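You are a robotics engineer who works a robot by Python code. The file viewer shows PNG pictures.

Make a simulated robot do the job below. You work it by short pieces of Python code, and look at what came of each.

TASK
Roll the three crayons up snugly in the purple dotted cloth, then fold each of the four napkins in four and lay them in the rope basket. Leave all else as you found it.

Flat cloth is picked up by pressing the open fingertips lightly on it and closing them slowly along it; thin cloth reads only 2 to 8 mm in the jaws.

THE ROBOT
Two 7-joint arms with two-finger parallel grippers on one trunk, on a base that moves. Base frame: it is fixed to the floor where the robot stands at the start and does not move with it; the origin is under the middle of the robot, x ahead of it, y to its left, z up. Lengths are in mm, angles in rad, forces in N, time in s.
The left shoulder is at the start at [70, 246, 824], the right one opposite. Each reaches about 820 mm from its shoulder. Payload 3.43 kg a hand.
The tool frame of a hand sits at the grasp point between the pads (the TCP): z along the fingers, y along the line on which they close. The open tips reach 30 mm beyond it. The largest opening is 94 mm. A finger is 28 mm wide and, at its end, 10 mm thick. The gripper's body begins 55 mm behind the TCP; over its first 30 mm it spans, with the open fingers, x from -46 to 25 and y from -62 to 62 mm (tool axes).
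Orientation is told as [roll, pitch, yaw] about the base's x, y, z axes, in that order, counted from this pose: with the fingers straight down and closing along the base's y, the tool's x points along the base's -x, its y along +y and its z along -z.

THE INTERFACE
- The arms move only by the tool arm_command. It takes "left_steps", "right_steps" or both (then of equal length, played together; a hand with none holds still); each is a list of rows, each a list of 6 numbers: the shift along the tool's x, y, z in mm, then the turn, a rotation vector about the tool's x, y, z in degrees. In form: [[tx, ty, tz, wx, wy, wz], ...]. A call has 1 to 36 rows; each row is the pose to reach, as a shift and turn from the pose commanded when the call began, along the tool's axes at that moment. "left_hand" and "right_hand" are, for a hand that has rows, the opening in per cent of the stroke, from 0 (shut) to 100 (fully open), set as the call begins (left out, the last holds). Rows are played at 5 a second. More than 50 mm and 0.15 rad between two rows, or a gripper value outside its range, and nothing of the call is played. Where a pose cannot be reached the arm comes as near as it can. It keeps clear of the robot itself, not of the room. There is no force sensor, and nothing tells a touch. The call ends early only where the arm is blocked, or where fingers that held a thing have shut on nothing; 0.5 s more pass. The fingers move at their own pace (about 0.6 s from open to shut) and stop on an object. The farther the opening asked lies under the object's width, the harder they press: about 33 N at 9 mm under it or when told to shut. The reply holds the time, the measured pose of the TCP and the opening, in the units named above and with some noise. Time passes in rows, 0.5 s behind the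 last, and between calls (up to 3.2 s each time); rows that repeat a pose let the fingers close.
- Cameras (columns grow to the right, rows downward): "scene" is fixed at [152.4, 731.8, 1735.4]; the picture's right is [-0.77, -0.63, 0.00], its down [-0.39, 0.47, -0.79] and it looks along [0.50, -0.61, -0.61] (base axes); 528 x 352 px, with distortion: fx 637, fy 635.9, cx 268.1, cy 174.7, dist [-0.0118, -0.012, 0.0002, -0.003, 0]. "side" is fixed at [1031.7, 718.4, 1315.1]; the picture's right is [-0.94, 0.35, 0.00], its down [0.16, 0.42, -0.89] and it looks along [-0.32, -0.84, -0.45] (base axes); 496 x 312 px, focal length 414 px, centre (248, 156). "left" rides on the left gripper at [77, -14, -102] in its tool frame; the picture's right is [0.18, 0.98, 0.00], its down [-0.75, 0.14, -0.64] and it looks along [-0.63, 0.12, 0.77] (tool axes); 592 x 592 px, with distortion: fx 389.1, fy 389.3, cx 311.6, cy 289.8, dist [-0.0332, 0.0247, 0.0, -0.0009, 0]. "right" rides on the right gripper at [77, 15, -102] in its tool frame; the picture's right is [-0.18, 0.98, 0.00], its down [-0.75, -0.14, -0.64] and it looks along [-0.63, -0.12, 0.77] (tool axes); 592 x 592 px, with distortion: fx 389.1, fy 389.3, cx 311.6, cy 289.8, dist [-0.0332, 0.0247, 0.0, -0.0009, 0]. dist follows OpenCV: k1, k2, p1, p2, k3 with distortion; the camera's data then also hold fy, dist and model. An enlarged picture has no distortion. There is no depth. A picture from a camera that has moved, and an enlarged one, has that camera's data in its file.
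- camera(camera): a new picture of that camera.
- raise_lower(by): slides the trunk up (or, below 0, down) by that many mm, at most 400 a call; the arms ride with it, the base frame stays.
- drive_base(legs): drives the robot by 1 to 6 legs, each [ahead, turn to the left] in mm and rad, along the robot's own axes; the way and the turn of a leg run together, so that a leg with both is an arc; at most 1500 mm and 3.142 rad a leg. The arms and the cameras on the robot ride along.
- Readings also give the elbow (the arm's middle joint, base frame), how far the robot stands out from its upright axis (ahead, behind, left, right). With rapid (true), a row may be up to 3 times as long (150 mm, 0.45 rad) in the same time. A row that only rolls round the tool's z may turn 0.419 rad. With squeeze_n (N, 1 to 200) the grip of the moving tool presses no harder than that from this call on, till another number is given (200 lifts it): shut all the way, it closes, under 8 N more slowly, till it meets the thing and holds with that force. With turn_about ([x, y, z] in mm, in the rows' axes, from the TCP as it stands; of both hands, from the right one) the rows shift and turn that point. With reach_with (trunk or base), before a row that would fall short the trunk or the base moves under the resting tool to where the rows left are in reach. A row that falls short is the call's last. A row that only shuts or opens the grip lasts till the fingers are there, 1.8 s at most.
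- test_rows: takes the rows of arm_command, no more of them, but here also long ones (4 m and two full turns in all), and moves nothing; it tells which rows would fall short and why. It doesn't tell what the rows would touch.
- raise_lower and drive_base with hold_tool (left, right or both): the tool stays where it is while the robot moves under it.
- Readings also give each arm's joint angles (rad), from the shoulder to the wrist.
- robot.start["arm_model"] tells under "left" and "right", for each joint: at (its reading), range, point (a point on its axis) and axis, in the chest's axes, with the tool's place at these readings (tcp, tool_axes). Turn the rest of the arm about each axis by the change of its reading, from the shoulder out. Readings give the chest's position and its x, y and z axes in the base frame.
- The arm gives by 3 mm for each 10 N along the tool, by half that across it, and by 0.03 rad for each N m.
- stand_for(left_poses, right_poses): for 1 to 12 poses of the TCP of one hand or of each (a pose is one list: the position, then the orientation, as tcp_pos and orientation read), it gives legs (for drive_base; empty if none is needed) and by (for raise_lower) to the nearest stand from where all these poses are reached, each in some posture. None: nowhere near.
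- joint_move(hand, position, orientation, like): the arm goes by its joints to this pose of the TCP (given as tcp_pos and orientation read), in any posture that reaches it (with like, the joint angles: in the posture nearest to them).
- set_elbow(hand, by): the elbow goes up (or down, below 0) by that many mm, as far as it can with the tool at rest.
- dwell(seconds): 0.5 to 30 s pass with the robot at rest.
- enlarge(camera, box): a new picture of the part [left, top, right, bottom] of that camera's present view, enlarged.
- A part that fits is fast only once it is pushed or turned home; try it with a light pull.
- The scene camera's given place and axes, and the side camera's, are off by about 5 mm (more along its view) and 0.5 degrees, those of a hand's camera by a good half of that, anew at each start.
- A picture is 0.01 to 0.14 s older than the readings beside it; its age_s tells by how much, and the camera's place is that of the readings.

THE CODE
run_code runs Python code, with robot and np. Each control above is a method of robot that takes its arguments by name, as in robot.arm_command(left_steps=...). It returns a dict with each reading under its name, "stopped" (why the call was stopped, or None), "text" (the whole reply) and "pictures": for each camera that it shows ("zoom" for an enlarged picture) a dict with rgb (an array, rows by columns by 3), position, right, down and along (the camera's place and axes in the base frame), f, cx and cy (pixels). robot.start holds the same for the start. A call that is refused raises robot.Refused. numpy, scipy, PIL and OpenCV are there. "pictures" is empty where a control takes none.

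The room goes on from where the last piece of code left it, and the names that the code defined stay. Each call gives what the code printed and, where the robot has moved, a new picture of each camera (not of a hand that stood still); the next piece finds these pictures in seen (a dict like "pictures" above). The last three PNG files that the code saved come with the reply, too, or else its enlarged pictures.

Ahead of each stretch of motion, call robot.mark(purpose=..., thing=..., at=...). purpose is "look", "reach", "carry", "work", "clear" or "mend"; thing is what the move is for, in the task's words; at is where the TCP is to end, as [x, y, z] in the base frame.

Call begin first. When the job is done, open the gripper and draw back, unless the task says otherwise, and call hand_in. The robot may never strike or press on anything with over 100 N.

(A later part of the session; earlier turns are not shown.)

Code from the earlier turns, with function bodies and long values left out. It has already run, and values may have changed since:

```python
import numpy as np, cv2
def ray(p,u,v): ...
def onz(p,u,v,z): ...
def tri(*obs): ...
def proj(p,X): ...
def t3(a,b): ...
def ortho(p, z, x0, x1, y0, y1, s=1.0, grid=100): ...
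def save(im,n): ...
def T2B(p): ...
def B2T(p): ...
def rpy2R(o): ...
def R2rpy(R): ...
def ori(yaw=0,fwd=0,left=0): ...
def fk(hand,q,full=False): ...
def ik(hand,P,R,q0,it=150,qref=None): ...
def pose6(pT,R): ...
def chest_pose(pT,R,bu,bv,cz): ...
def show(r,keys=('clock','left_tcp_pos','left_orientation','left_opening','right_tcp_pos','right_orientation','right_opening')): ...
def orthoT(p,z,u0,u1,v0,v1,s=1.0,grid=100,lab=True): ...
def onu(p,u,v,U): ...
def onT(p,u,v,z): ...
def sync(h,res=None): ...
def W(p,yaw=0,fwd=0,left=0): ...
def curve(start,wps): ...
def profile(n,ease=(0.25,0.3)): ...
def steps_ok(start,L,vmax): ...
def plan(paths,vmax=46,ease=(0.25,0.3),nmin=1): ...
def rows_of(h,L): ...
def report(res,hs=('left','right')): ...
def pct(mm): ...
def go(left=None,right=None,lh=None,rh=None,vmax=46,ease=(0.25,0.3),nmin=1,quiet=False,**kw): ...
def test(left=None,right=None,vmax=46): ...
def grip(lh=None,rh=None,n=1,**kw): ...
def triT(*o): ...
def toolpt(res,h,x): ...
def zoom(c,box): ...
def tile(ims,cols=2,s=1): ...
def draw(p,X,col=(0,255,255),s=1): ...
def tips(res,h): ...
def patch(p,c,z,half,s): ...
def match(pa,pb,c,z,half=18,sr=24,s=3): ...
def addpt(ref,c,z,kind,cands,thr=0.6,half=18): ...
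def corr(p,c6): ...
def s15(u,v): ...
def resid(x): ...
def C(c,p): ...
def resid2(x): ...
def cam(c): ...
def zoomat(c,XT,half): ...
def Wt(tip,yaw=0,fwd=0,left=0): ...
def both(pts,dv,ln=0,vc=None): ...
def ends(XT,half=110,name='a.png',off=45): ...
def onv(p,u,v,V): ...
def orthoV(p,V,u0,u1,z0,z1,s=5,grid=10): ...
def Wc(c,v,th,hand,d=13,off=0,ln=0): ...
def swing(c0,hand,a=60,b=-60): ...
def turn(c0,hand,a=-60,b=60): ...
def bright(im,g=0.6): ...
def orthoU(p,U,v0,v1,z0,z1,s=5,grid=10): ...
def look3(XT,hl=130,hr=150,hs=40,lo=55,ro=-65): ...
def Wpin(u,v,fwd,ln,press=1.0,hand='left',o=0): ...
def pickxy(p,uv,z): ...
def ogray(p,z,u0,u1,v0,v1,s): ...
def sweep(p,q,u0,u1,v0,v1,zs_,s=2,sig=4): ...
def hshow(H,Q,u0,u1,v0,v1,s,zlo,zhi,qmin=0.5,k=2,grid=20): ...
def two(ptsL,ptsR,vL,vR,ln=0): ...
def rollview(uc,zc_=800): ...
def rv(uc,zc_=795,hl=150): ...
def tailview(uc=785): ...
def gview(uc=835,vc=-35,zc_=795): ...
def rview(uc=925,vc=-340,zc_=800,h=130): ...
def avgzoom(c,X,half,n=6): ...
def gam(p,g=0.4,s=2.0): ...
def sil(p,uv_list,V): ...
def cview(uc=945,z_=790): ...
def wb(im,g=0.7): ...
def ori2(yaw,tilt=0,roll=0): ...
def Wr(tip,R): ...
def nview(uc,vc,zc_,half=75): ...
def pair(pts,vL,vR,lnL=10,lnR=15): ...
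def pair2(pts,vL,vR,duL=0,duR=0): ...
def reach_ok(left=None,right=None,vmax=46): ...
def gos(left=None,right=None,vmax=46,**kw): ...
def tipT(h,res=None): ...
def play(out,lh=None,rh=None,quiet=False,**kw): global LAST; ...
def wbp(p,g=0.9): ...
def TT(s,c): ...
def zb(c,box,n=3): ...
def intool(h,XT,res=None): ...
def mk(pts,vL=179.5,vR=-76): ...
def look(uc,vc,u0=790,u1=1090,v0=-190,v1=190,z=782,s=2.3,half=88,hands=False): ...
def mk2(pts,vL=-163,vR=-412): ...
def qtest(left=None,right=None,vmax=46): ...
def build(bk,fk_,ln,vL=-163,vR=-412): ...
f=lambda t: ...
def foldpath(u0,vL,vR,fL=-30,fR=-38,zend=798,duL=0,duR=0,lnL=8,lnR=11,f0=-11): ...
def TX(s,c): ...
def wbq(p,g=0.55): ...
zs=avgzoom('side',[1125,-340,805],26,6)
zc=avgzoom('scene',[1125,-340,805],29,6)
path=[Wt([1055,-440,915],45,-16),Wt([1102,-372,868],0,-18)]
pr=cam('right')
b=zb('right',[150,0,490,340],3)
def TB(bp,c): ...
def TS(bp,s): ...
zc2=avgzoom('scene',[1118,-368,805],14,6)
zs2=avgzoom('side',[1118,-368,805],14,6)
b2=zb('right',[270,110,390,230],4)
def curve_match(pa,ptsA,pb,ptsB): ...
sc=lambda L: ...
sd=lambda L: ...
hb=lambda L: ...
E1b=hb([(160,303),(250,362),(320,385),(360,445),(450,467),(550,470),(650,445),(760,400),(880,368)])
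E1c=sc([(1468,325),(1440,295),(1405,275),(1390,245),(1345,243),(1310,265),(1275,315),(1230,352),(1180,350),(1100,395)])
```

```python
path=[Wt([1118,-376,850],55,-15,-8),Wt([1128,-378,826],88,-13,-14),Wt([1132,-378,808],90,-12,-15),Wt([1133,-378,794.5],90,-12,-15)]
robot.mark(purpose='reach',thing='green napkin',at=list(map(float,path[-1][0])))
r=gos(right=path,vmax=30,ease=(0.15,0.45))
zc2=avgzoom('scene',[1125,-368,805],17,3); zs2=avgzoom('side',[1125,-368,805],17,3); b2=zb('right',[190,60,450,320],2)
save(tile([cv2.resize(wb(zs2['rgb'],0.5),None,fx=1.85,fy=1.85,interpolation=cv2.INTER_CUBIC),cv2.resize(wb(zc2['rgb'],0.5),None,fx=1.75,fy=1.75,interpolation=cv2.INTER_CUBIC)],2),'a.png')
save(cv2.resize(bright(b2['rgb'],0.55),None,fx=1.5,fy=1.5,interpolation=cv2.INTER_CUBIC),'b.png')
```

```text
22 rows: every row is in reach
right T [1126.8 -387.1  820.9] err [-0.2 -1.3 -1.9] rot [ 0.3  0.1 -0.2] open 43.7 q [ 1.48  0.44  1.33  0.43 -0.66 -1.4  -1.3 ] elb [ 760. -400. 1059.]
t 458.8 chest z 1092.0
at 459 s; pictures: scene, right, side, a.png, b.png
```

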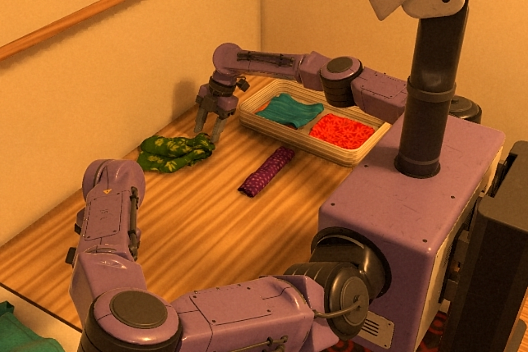

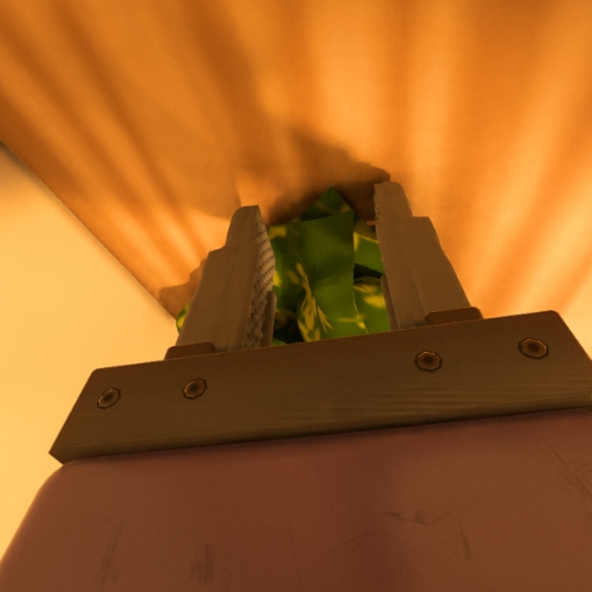

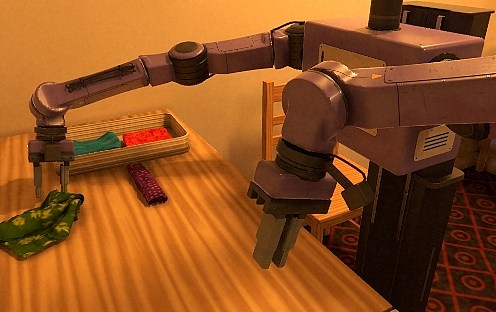

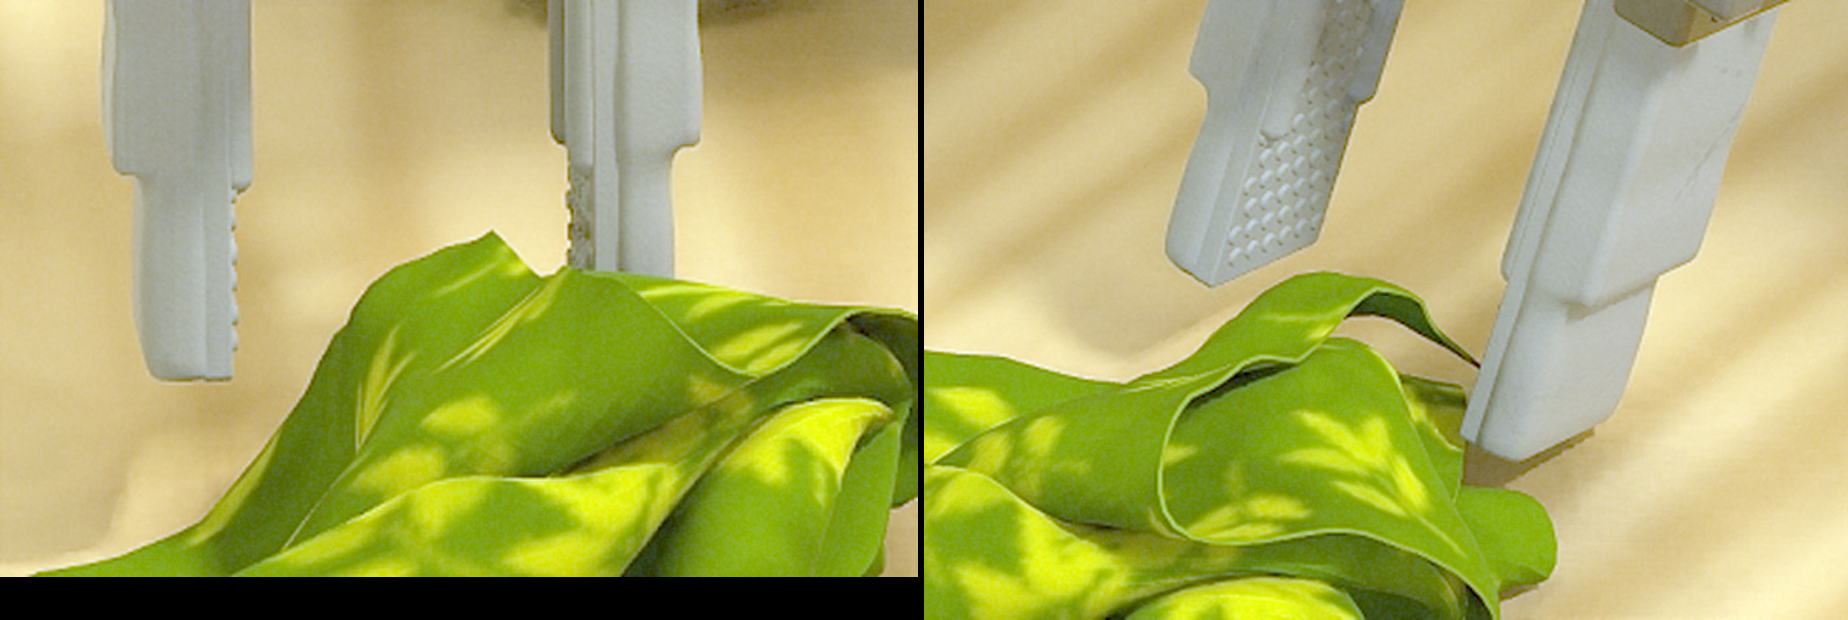

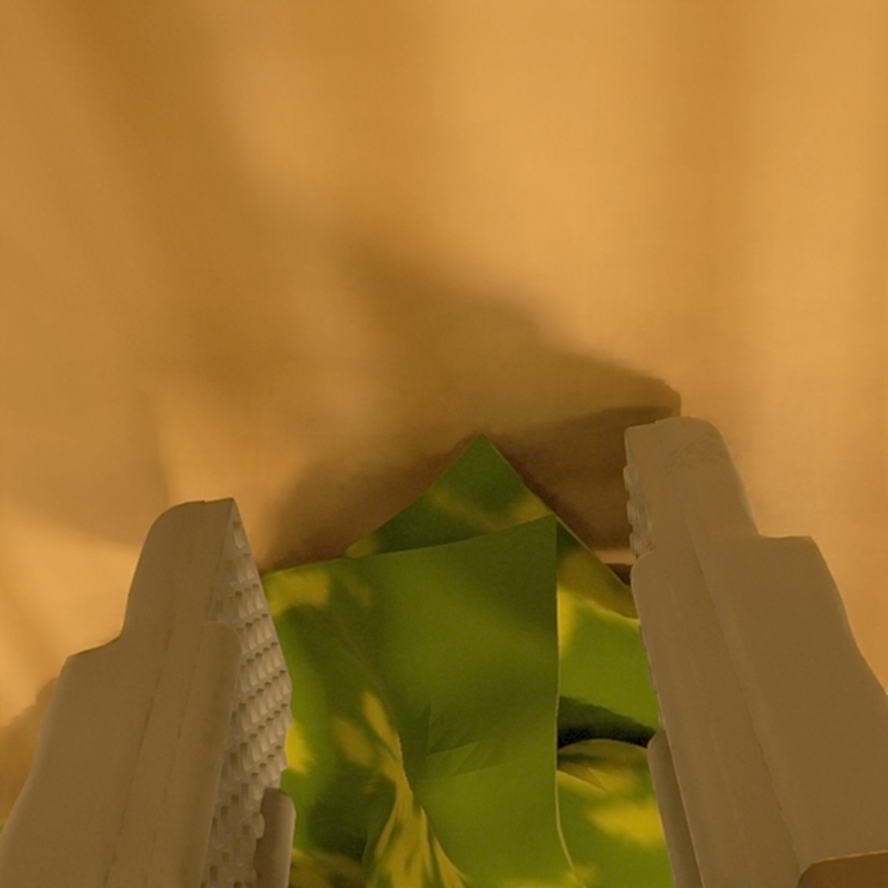

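```python
r=play({'right':[Wt([1133,-377,796.3],90,-12,-15)]*8},None,0,squeeze_n=7)
zc2=avgzoom('scene',[1125,-368,805],17,3); zs2=avgzoom('side',[1125,-368,805],17,3); b2=zb('right',[190,60,450,320],2)
save(tile([cv2.resize(wb(zs2['rgb'],0.5),None,fx=1.85,fy=1.85,interpolation=cv2.INTER_CUBIC),cv2.resize(wb(zc2['rgb'],0.5),None,fx=1.75,fy=1.75,interpolation=cv2.INTER_CUBIC)],2),'a.png')
save(cv2.resize(bright(b2['rgb'],0.55),None,fx=1.5,fy=1.5,interpolation=cv2.INTER_CUBIC),'b.png')
```

```text
right T [1127.1 -386.1  822.8] err [ 0.1 -1.3 -1.8] rot [ 0.3  0.1 -0.2] open 12.2 q [ 1.48  0.44  1.33  0.43 -0.65 -1.41 -1.3 ] elb [ 760. -400. 1060.]
t 460.9 chest z 1092.0
at 461 s; pictures: scene, right, side, a.png, b.png
```

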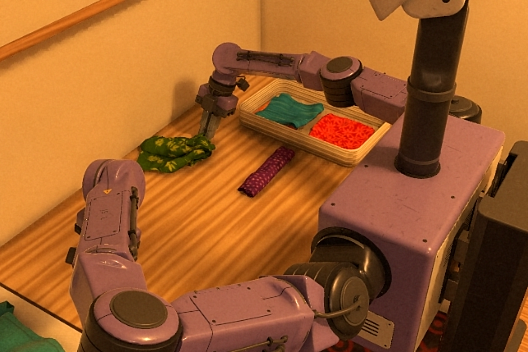

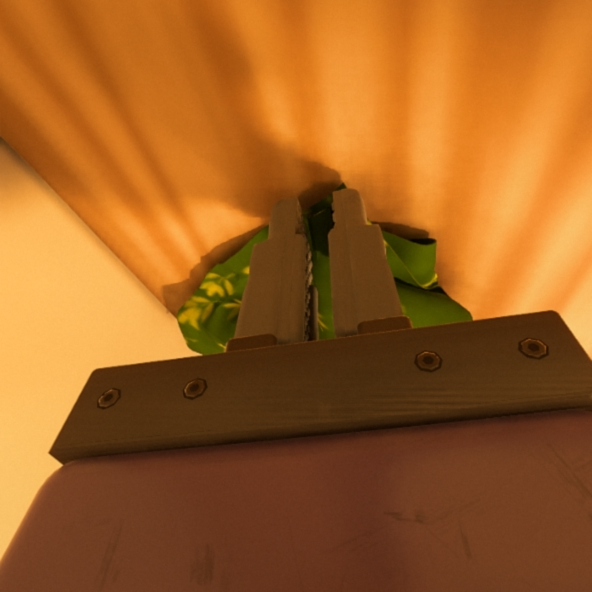

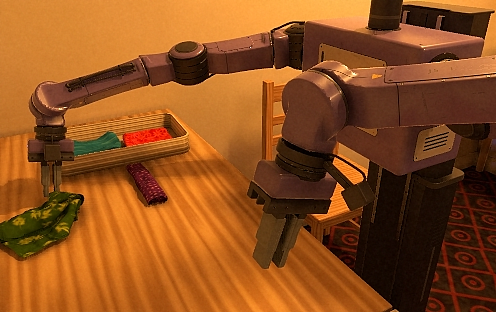

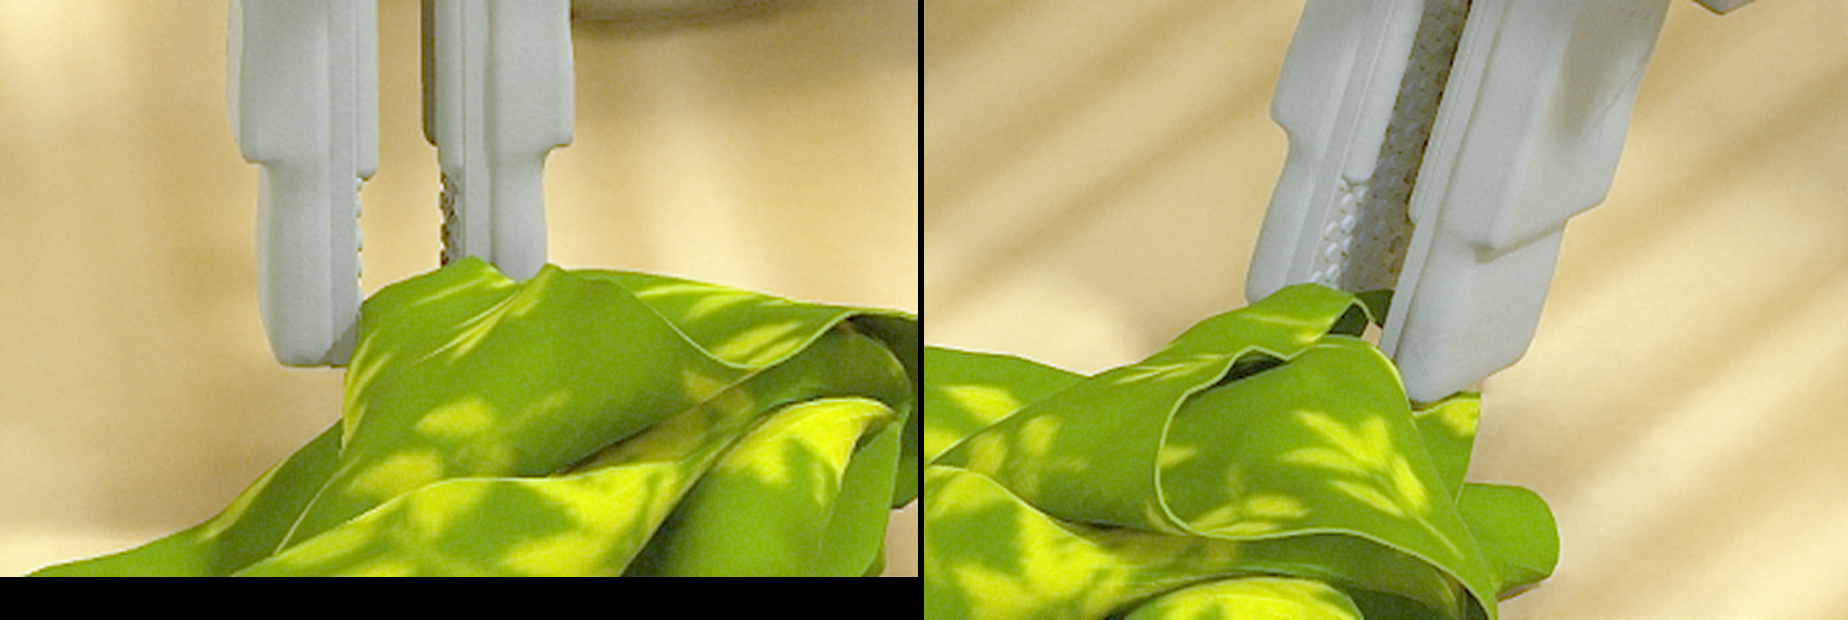

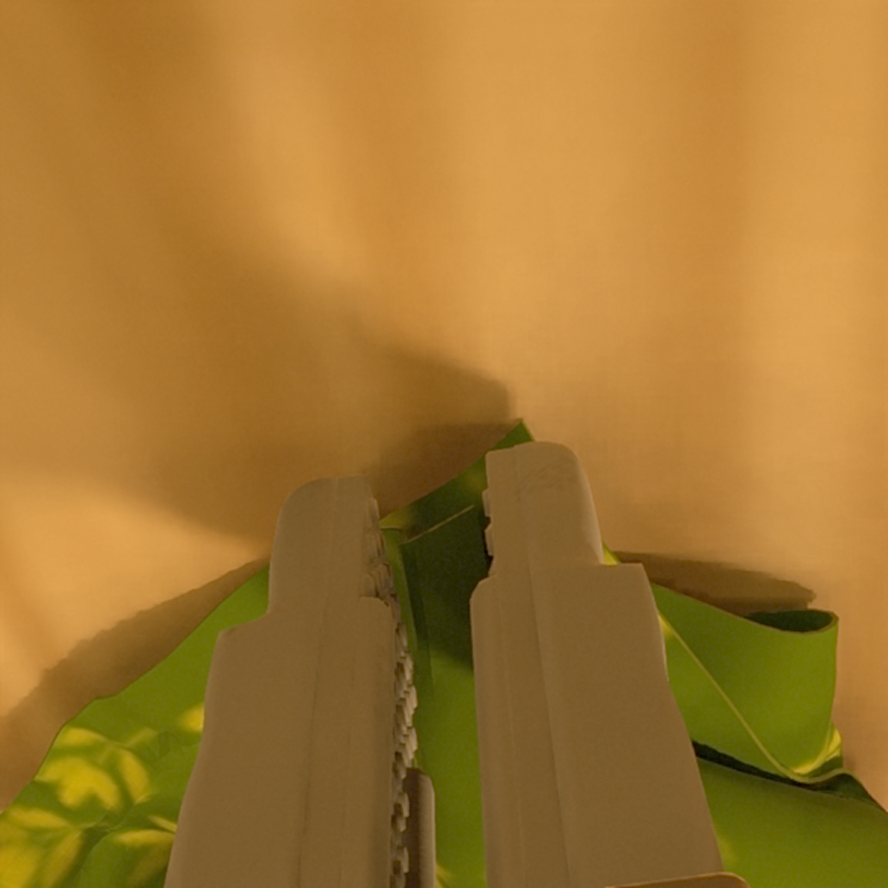

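```python
r=grip(rh=0,n=4,squeeze_n=20)
if r['right_opening']>1.0:
    robot.mark(purpose='carry',thing='green napkin',at=list(map(float,Wt([1122,-365,850],90,-16,-15)[0])))
    r=go(right=[Wt([1122,-365,850],90,-16,-15)],vmax=16,ease=(0.5,0.2))
zs,zc,pl,pr=nview(1140,-330,815,30)
b2=zb('right',[190,60,450,320],2); save(cv2.resize(bright(b2['rgb'],0.55),None,fx=1.3,fy=1.3,interpolation=cv2.INTER_CUBIC),'b.png')
```

```text
right T [1127.4 -386.   823.3] err [ 0.4 -1.3 -1.3] rot [ 0.3  0.1 -0.1] open 9.5 q [ 1.48  0.44  1.33  0.43 -0.65 -1.41 -1.3 ] elb [ 760. -399. 1060.]
t 462.0 chest z 1092.0
right T [1113.7 -373.9  876.4] err [-0.3 -1.2 -1.5] rot [ 0.1 -0.1 -0.2] open 9.5 q [ 1.63  0.67  1.3   0.9  -0.79 -1.31 -1.11] elb [ 732. -460. 1097.]
t 463.5 chest z 1089.6
at 463 s; pictures: scene, right, side, a.png, b.png
```

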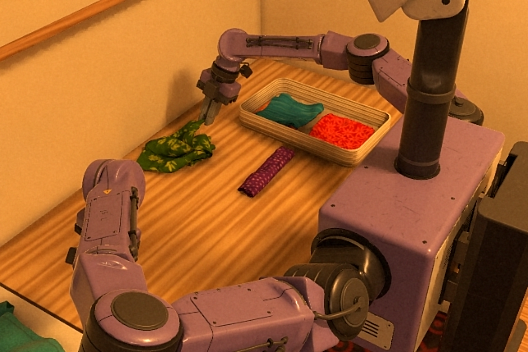

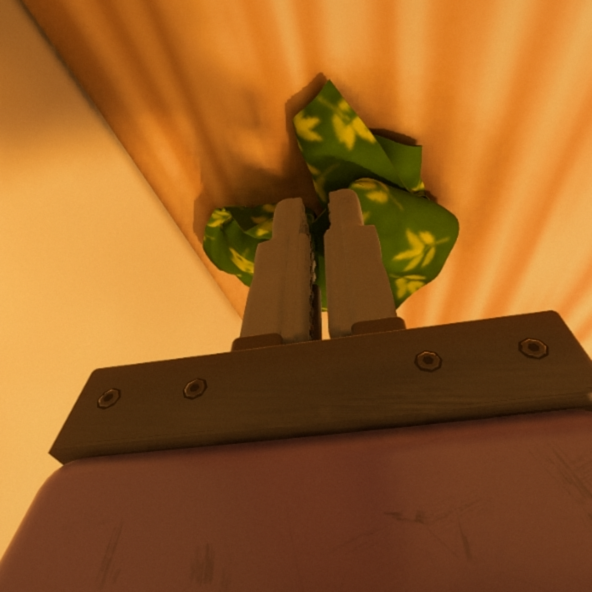

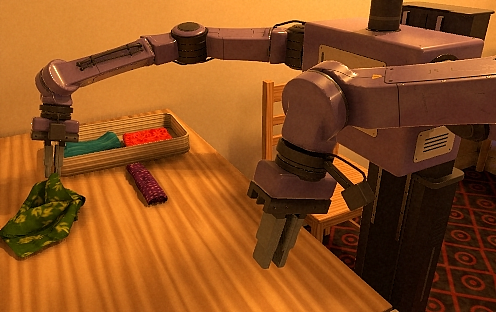

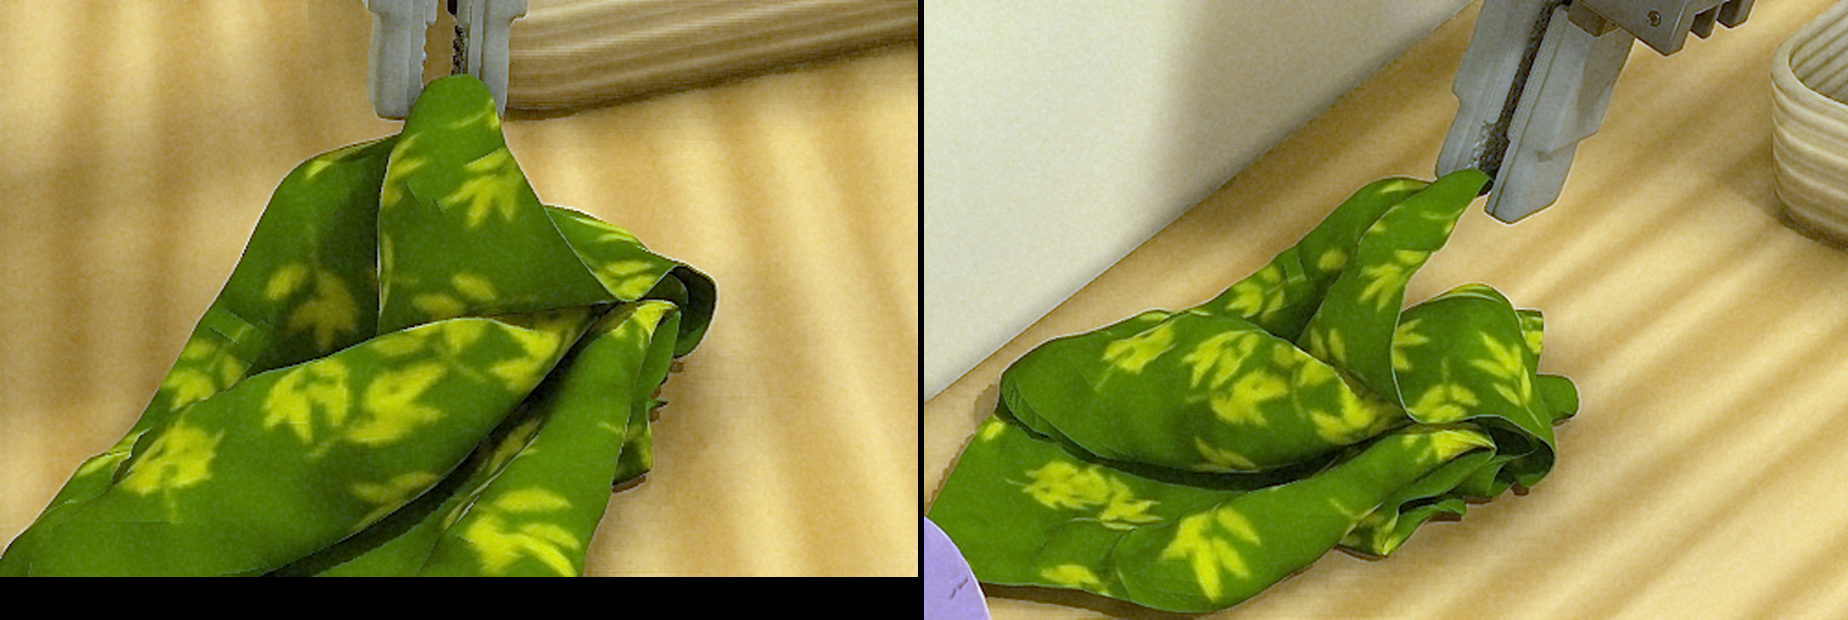

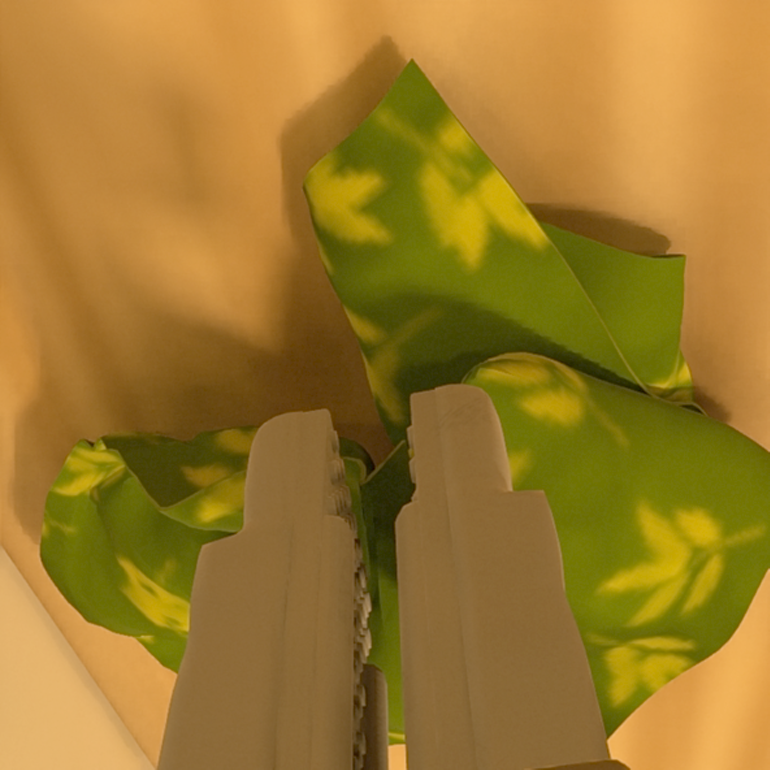

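```python
for fd,ln in [(-20,-15),(-30,-20),(-40,-25),(-25,-35),(-40,-45),(-10,-40)]:
    path=[Wt([1088,-330,975],90,-18,-15),Wt([1030,-240,1105],90,(fd-18)/2,(ln-15)/2),Wt([955,-115,1195],90,fd,ln),Wt([920,-60,1215],90,fd,ln)]
    print(fd,ln,f(qtest(right=path,vmax=36)))
```

```text
-20 -15 OK
-30 -20 OK
-40 -25 OK
-25 -35 OK
-40 -45 OK
-10 -40 OK
at 463 s; pictures: scene, side
```

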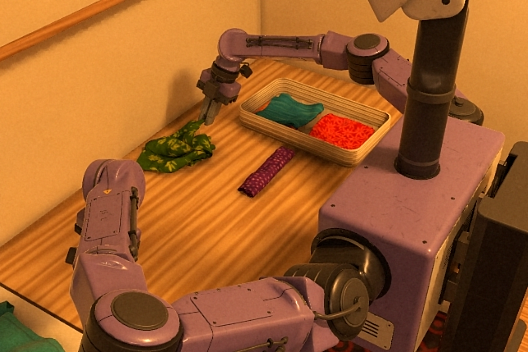

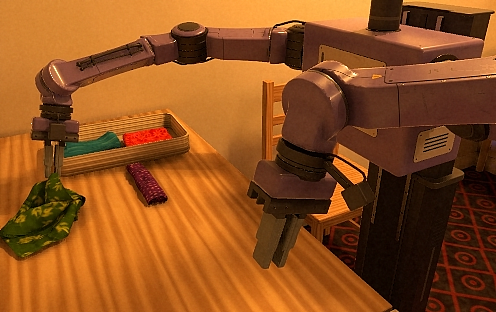

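```python
path=[Wt([1088,-330,975],90,-18,-15),Wt([1035,-240,1105],90,-18,-15),Wt([965,-120,1195],90,-17,-15),Wt([930,-65,1220],90,-16,-15)]
robot.mark(purpose='carry',thing='green napkin',at=list(map(float,path[-1][0])))
r=gos(right=path,vmax=36,ease=(0.2,0.35))
def big(uc=930,vc=-65,zc_=1000,half=125):
    zs=avgzoom('side',[uc,vc,zc_],min(half*1.1,155),2); zc=avgzoom('scene',[uc,vc,zc_],half*0.85,2); pl=cam('left'); pr=cam('right')
    save(tile([cv2.resize(wb(zs['rgb'],0.6),None,fx=1.85,fy=1.85,interpolation=cv2.INTER_CUBIC),cv2.resize(wb(zc['rgb'],0.6),None,fx=1.75,fy=1.75,interpolation=cv2.INTER_CUBIC)],2),'a.png')
    return zs,zc,pl,pr
zs,zc,pl,pr=big()
```

```text
20 rows: every row is in reach
right T [ 922.7  -74.4 1247. ] err [ 0.7 -1.6 -0.9] rot [ 0.2 -0.1 -0.2] open 9.5 q [ 2.42  0.34  1.36  1.28 -0.32 -1.83 -0.07] elb [ 678. -369. 1301.]
t 467.9 chest z 1091.3
at 469 s; pictures: scene, right, side, a.png
```

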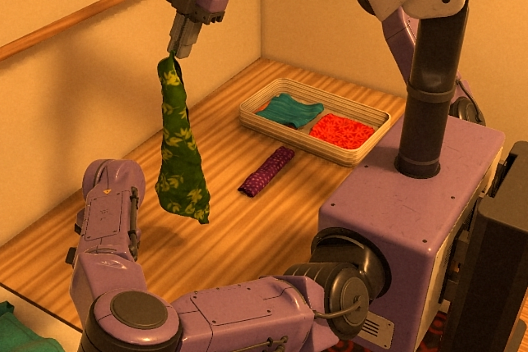

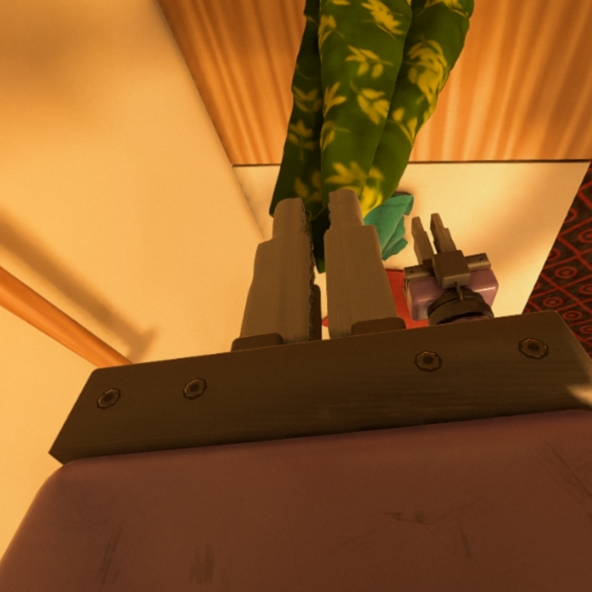

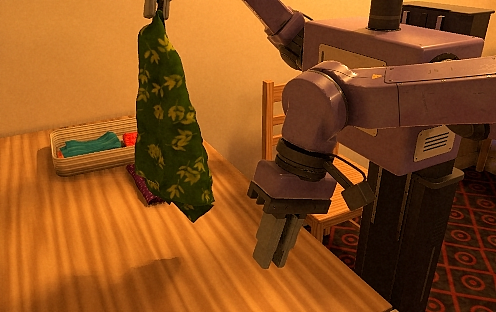

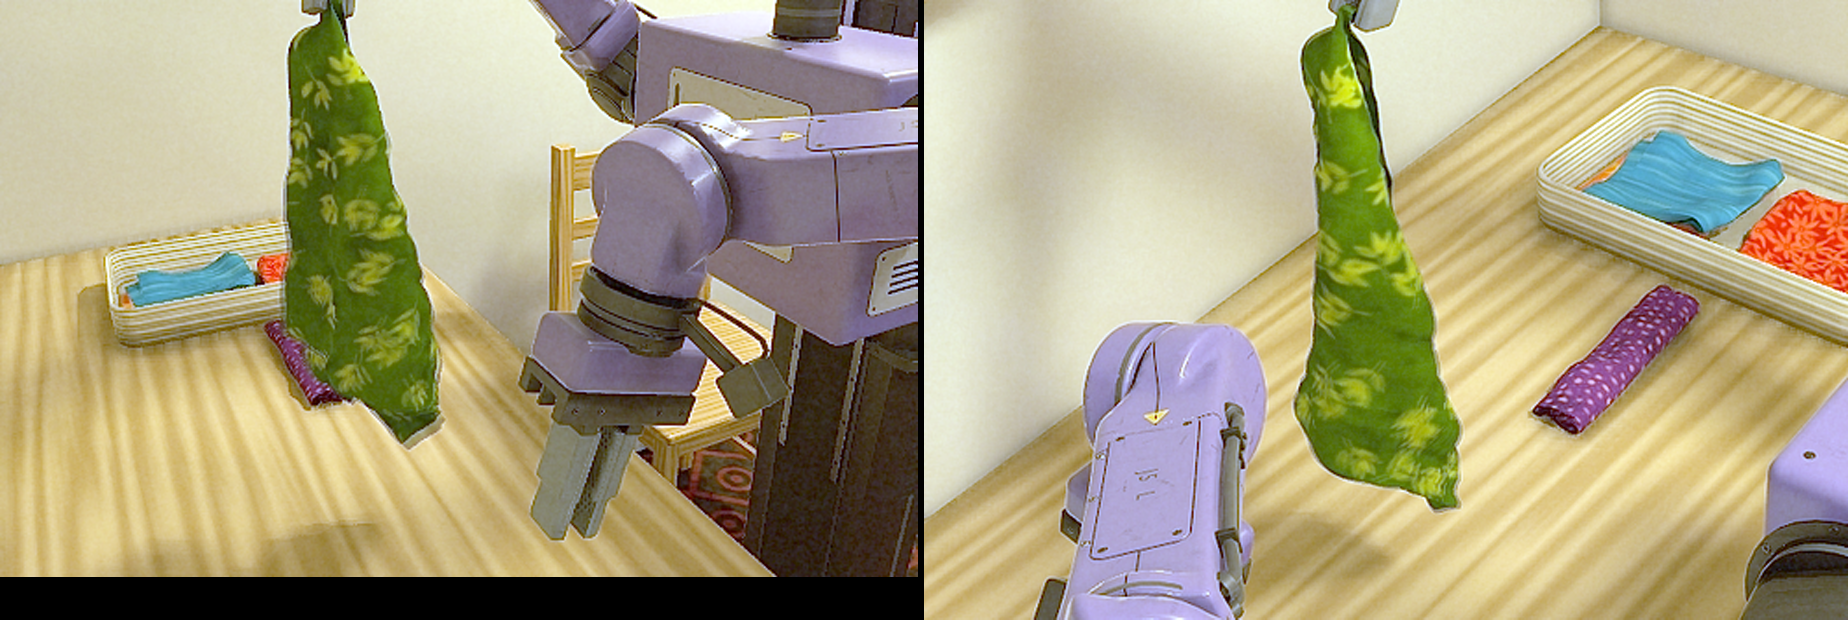

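```python
zs=avgzoom('side',[925,-75,930],62,4); zc=avgzoom('scene',[925,-75,930],58,4); pr=cam('right')
save(tile([cv2.resize(wb(zs['rgb'],0.5),None,fx=1.85,fy=1.85,interpolation=cv2.INTER_CUBIC),cv2.resize(wb(zc['rgb'],0.5),None,fx=1.75,fy=1.75,interpolation=cv2.INTER_CUBIC)],2),'a.png')
b=zb('right',[230,0,510,280],3); zt=avgzoom('scene',[930,-70,1150],40,4)
save(tile([cv2.resize(bright(b['rgb'],0.55),None,fx=1.5,fy=1.5,interpolation=cv2.INTER_CUBIC),cv2.resize(wb(zt['rgb'],0.5),None,fx=1.75,fy=1.75,interpolation=cv2.INTER_CUBIC)],2),'b.png')
```

```text
at 471 s; pictures: a.png, b.png
```

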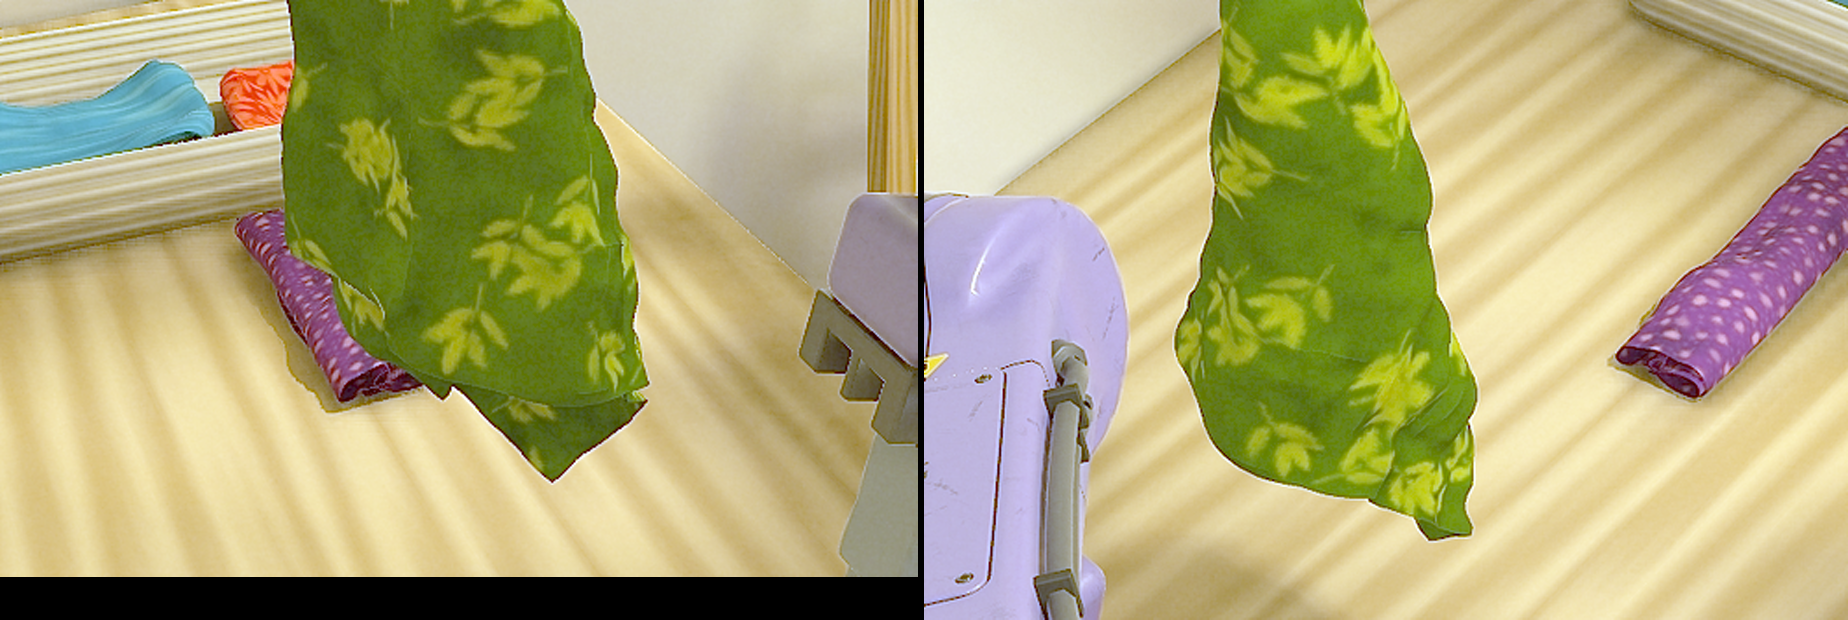

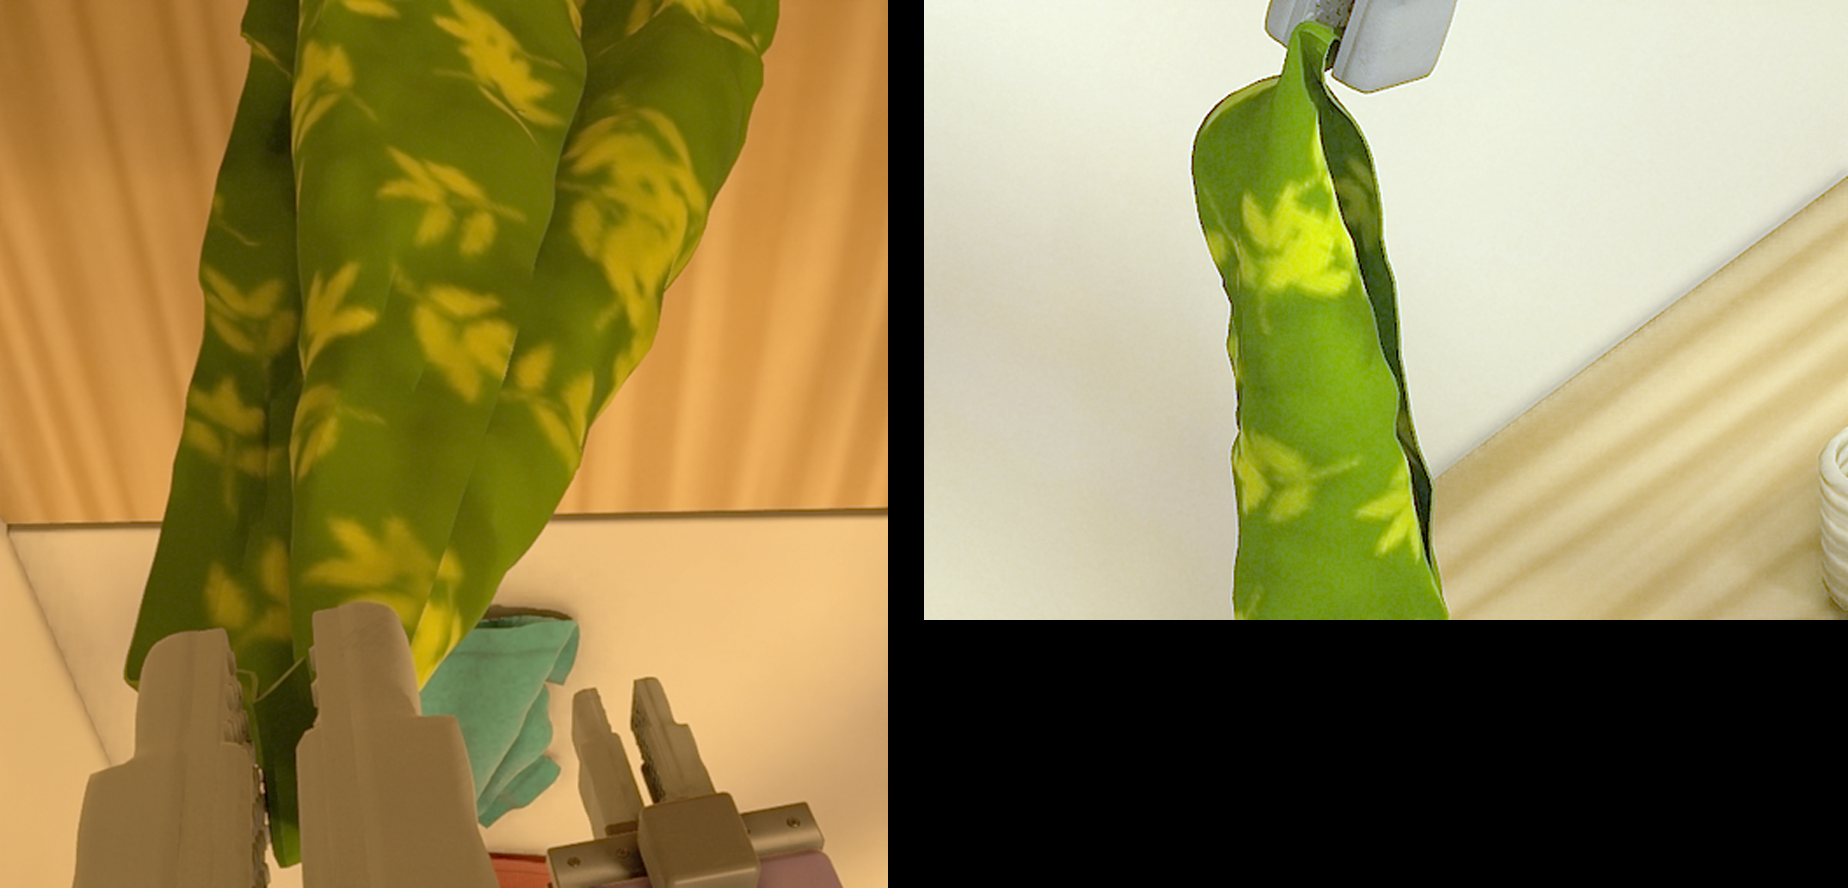

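```python
S=[(649,385),(645,402),(553,482),(443,398),(385,340),(330,275),(292,255),(500,396),(570,404)]
Cc=[(1370,500),(1393,465),(1393,432),(1430,540),(1472,535),(1472,430),(1476,390),(1415,515),(1290,485),(1220,450),(1178,350)]
for s in S:
    out=[]
    for c in Cc:
        X,e=TT(s,c)
        if e[0]<4: out.append((c,X.round(0).tolist(),e[0]))
    print(s,out)
zs3=avgzoom('side',[885,-60,905],30,5); zc3=avgzoom('scene',[885,-60,905],30,5)
save(tile([cv2.resize(wb(zs3['rgb'],0.45),None,fx=1.85,fy=1.85,interpolation=cv2.INTER_CUBIC),cv2.resize(wb(zc3['rgb'],0.45),None,fx=1.75,fy=1.75,interpolation=cv2.INTER_CUBIC)],2),'a.png')
```

```text
(649, 385) [((1370, 500), [876.0, -1.0, 911.0], 0.4), ((1415, 515), [868.0, -17.0, 898.0], 2.2), ((1290, 485), [888.0, 27.0, 932.0], 0.7)]
(645, 402) [((1370, 500), [878.0, -3.0, 905.0], 2.0), ((1472, 535), [861.0, -40.0, 874.0], 2.2), ((1415, 515), [871.0, -19.0, 892.0], 0.3), ((1290, 485), [891.0, 26.0, 926.0], 2.9)]
(553, 482) [((1430, 540), [897.0, -58.0, 838.0], 0.3), ((1472, 535), [892.0, -77.0, 826.0], 1.7)]
(443, 398) [((1476, 390), [923.0, -124.0, 853.0], 2.9)]
(385, 340) []
(330, 275) []
(292, 255) []
(500, 396) [((1393, 432), [915.0, -62.0, 883.0], 0.9), ((1472, 430), [905.0, -98.0, 861.0], 0.9)]
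(570, 404) [((1393, 465), [896.0, -38.0, 890.0], 1.6), ((1220, 450), [920.0, 29.0, 934.0], 0.9)]
at 471 s; pictures: a.png
```

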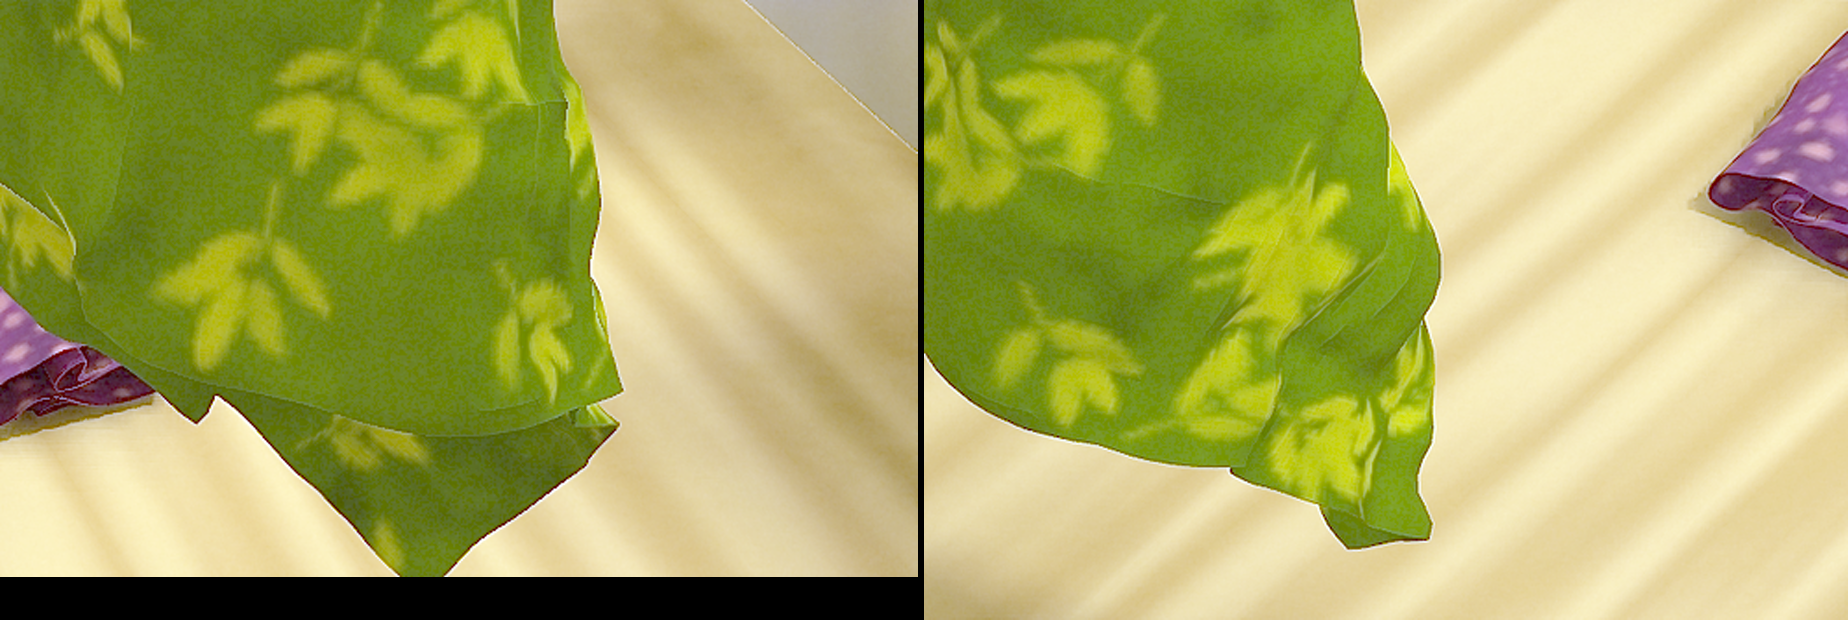

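```python
def T3(s,c): return triT((zs3,s[0]/1.85,s[1]/1.85),(zc3,(c[0]-924)/1.75,c[1]/1.75))
print('stem',T3((275,185),(1025,285)),'leaf',T3((205,368),(1000,388)),T3((205,368),(1062,425)),'cluster',T3((545,290),(1255,335)),T3((553,403),(1125,437)),T3((553,403),(1200,430)))
print('corner'); curve_match(zs3,sd([(623,390),(608,340),(593,280),(570,200),(566,100),(555,30)]),zc3,sc([(1362,70),(1340,150),(1345,280),(1282,342),(1278,400),(1262,440),(1243,465),(1180,465),(1090,442),(1000,415),(935,370)]))
print('hem'); curve_match(zs3,sd([(570,410),(500,432),(440,436),(330,412),(215,385),(130,350),(85,315)]),zc3,sc([(1243,465),(1180,465),(1090,442),(1000,415),(935,370),(924,350)]))
print('2nd'); curve_match(zs3,sd([(618,425),(590,460),(575,410)]),zc3,sc([(1232,470),(1320,503),(1375,528),(1430,540),(1418,485),(1434,400),(1425,320),(1442,260)]))
```

```text
stem (array([928.2,  -8.3, 949.6]), [16.9, 16.9]) leaf (array([942.5, -13.7, 912.9]), [16.8, 16.8]) (array([937.4, -25.2, 901.9]), [20.2, 20.2]) cluster (array([883.7, -19. , 926.8]), [0.9, 0.9]) (array([893.5,   8.9, 918.9]), [0.8, 0.8]) (array([888.3,  -6.1, 910.3]), [0.6, 0.6])
corner
[337. 211.] [[875.0, -3.0, 911.0], [877.0, 1.0, 913.0], [879.0, 5.0, 916.0], [880.0, 9.0, 918.0], [882.0, 13.0, 921.0], [883.0, 16.0, 924.0], [885.0, 20.0, 926.0], [887.0, 24.0, 929.0], [889.0, 28.0, 933.0], [891.0, 32.0, 935.0]] 0.0
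[329. 184.] [[874.0, -11.0, 917.0], [898.0, 46.0, 955.0]] 0.1
[321. 151.] [[875.0, -16.0, 927.0]] 0.0
[308. 108.] [[873.0, -31.0, 936.0]] 0.1
[306.  54.] [[871.0, -33.0, 956.0]] 0.0
[300.  16.] [[872.0, -35.0, 970.0]] 0.0
hem
[308. 222.] [[882.0, -11.0, 903.0], [884.0, -7.0, 905.0], [885.0, -3.0, 907.0], [887.0, 3.0, 911.0], [889.0, 6.0, 914.0], [891.0, 10.0, 917.0], [893.0, 14.0, 920.0], [894.0, 17.0, 923.0], [896.0, 21.0, 926.0], [897.0, 25.0, 929.0], [899.0, 28.0, 931.0], [900.0, 31.0, 934.0], [902.0, 34.0, 937.0]] 0.0
[270. 234.] [[906.0, 14.0, 919.0], [907.0, 18.0, 922.0], [909.0, 21.0, 924.0], [910.0, 25.0, 927.0], [912.0, 27.0, 930.0], [913.0, 30.0, 933.0]] 0.0
[238. 236.] [[920.0, 23.0, 928.0], [922.0, 25.0, 931.0], [923.0, 28.0, 934.0]] 0.0
[178. 223.] [] 4.3
[116. 208.] [] 11.8
[ 70. 189.] [] 18.5
[ 46. 170.] [] 23.3
2nd
[334. 230.] [[875.0, -7.0, 902.0], [873.0, -12.0, 898.0], [871.0, -16.0, 894.0], [869.0, -20.0, 891.0], [867.0, -24.0, 888.0], [861.0, -39.0, 878.0]] 0.0
[319. 249.] [[875.0, -23.0, 884.0], [873.0, -26.0, 882.0], [872.0, -29.0, 879.0], [870.0, -32.0, 876.0], [869.0, -36.0, 873.0], [867.0, -39.0, 871.0], [866.0, -42.0, 868.0]] 0.0
[311. 222.] [[882.0, -8.0, 904.0], [868.0, -46.0, 879.0]] 0.1
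at 471 s; pictures: none, as the robot has not moved
```

```python
ims=[]
for z_ in (1150,1040,930):
    a_=avgzoom('side',[925,-60,z_],42,5); c_=avgzoom('scene',[925,-60,z_],38,5)
    ims+= [cv2.resize(gam(a_,0.5,1.0) if False else wb(a_['rgb'],0.42),(893,562),interpolation=cv2.INTER_CUBIC)[:,150:750],cv2.resize(wb(c_['rgb'],0.42),(843,562),interpolation=cv2.INTER_CUBIC)[:,120:720]]
save(tile([ims[0],ims[2],ims[4],ims[1],ims[3],ims[5]],3),'a.png')
save(cv2.resize(bright(cam('left')['rgb'],0.7),None,fx=1.3,fy=1.3),'b.png')
```

```text
at 471 s; pictures: a.png, b.png
```

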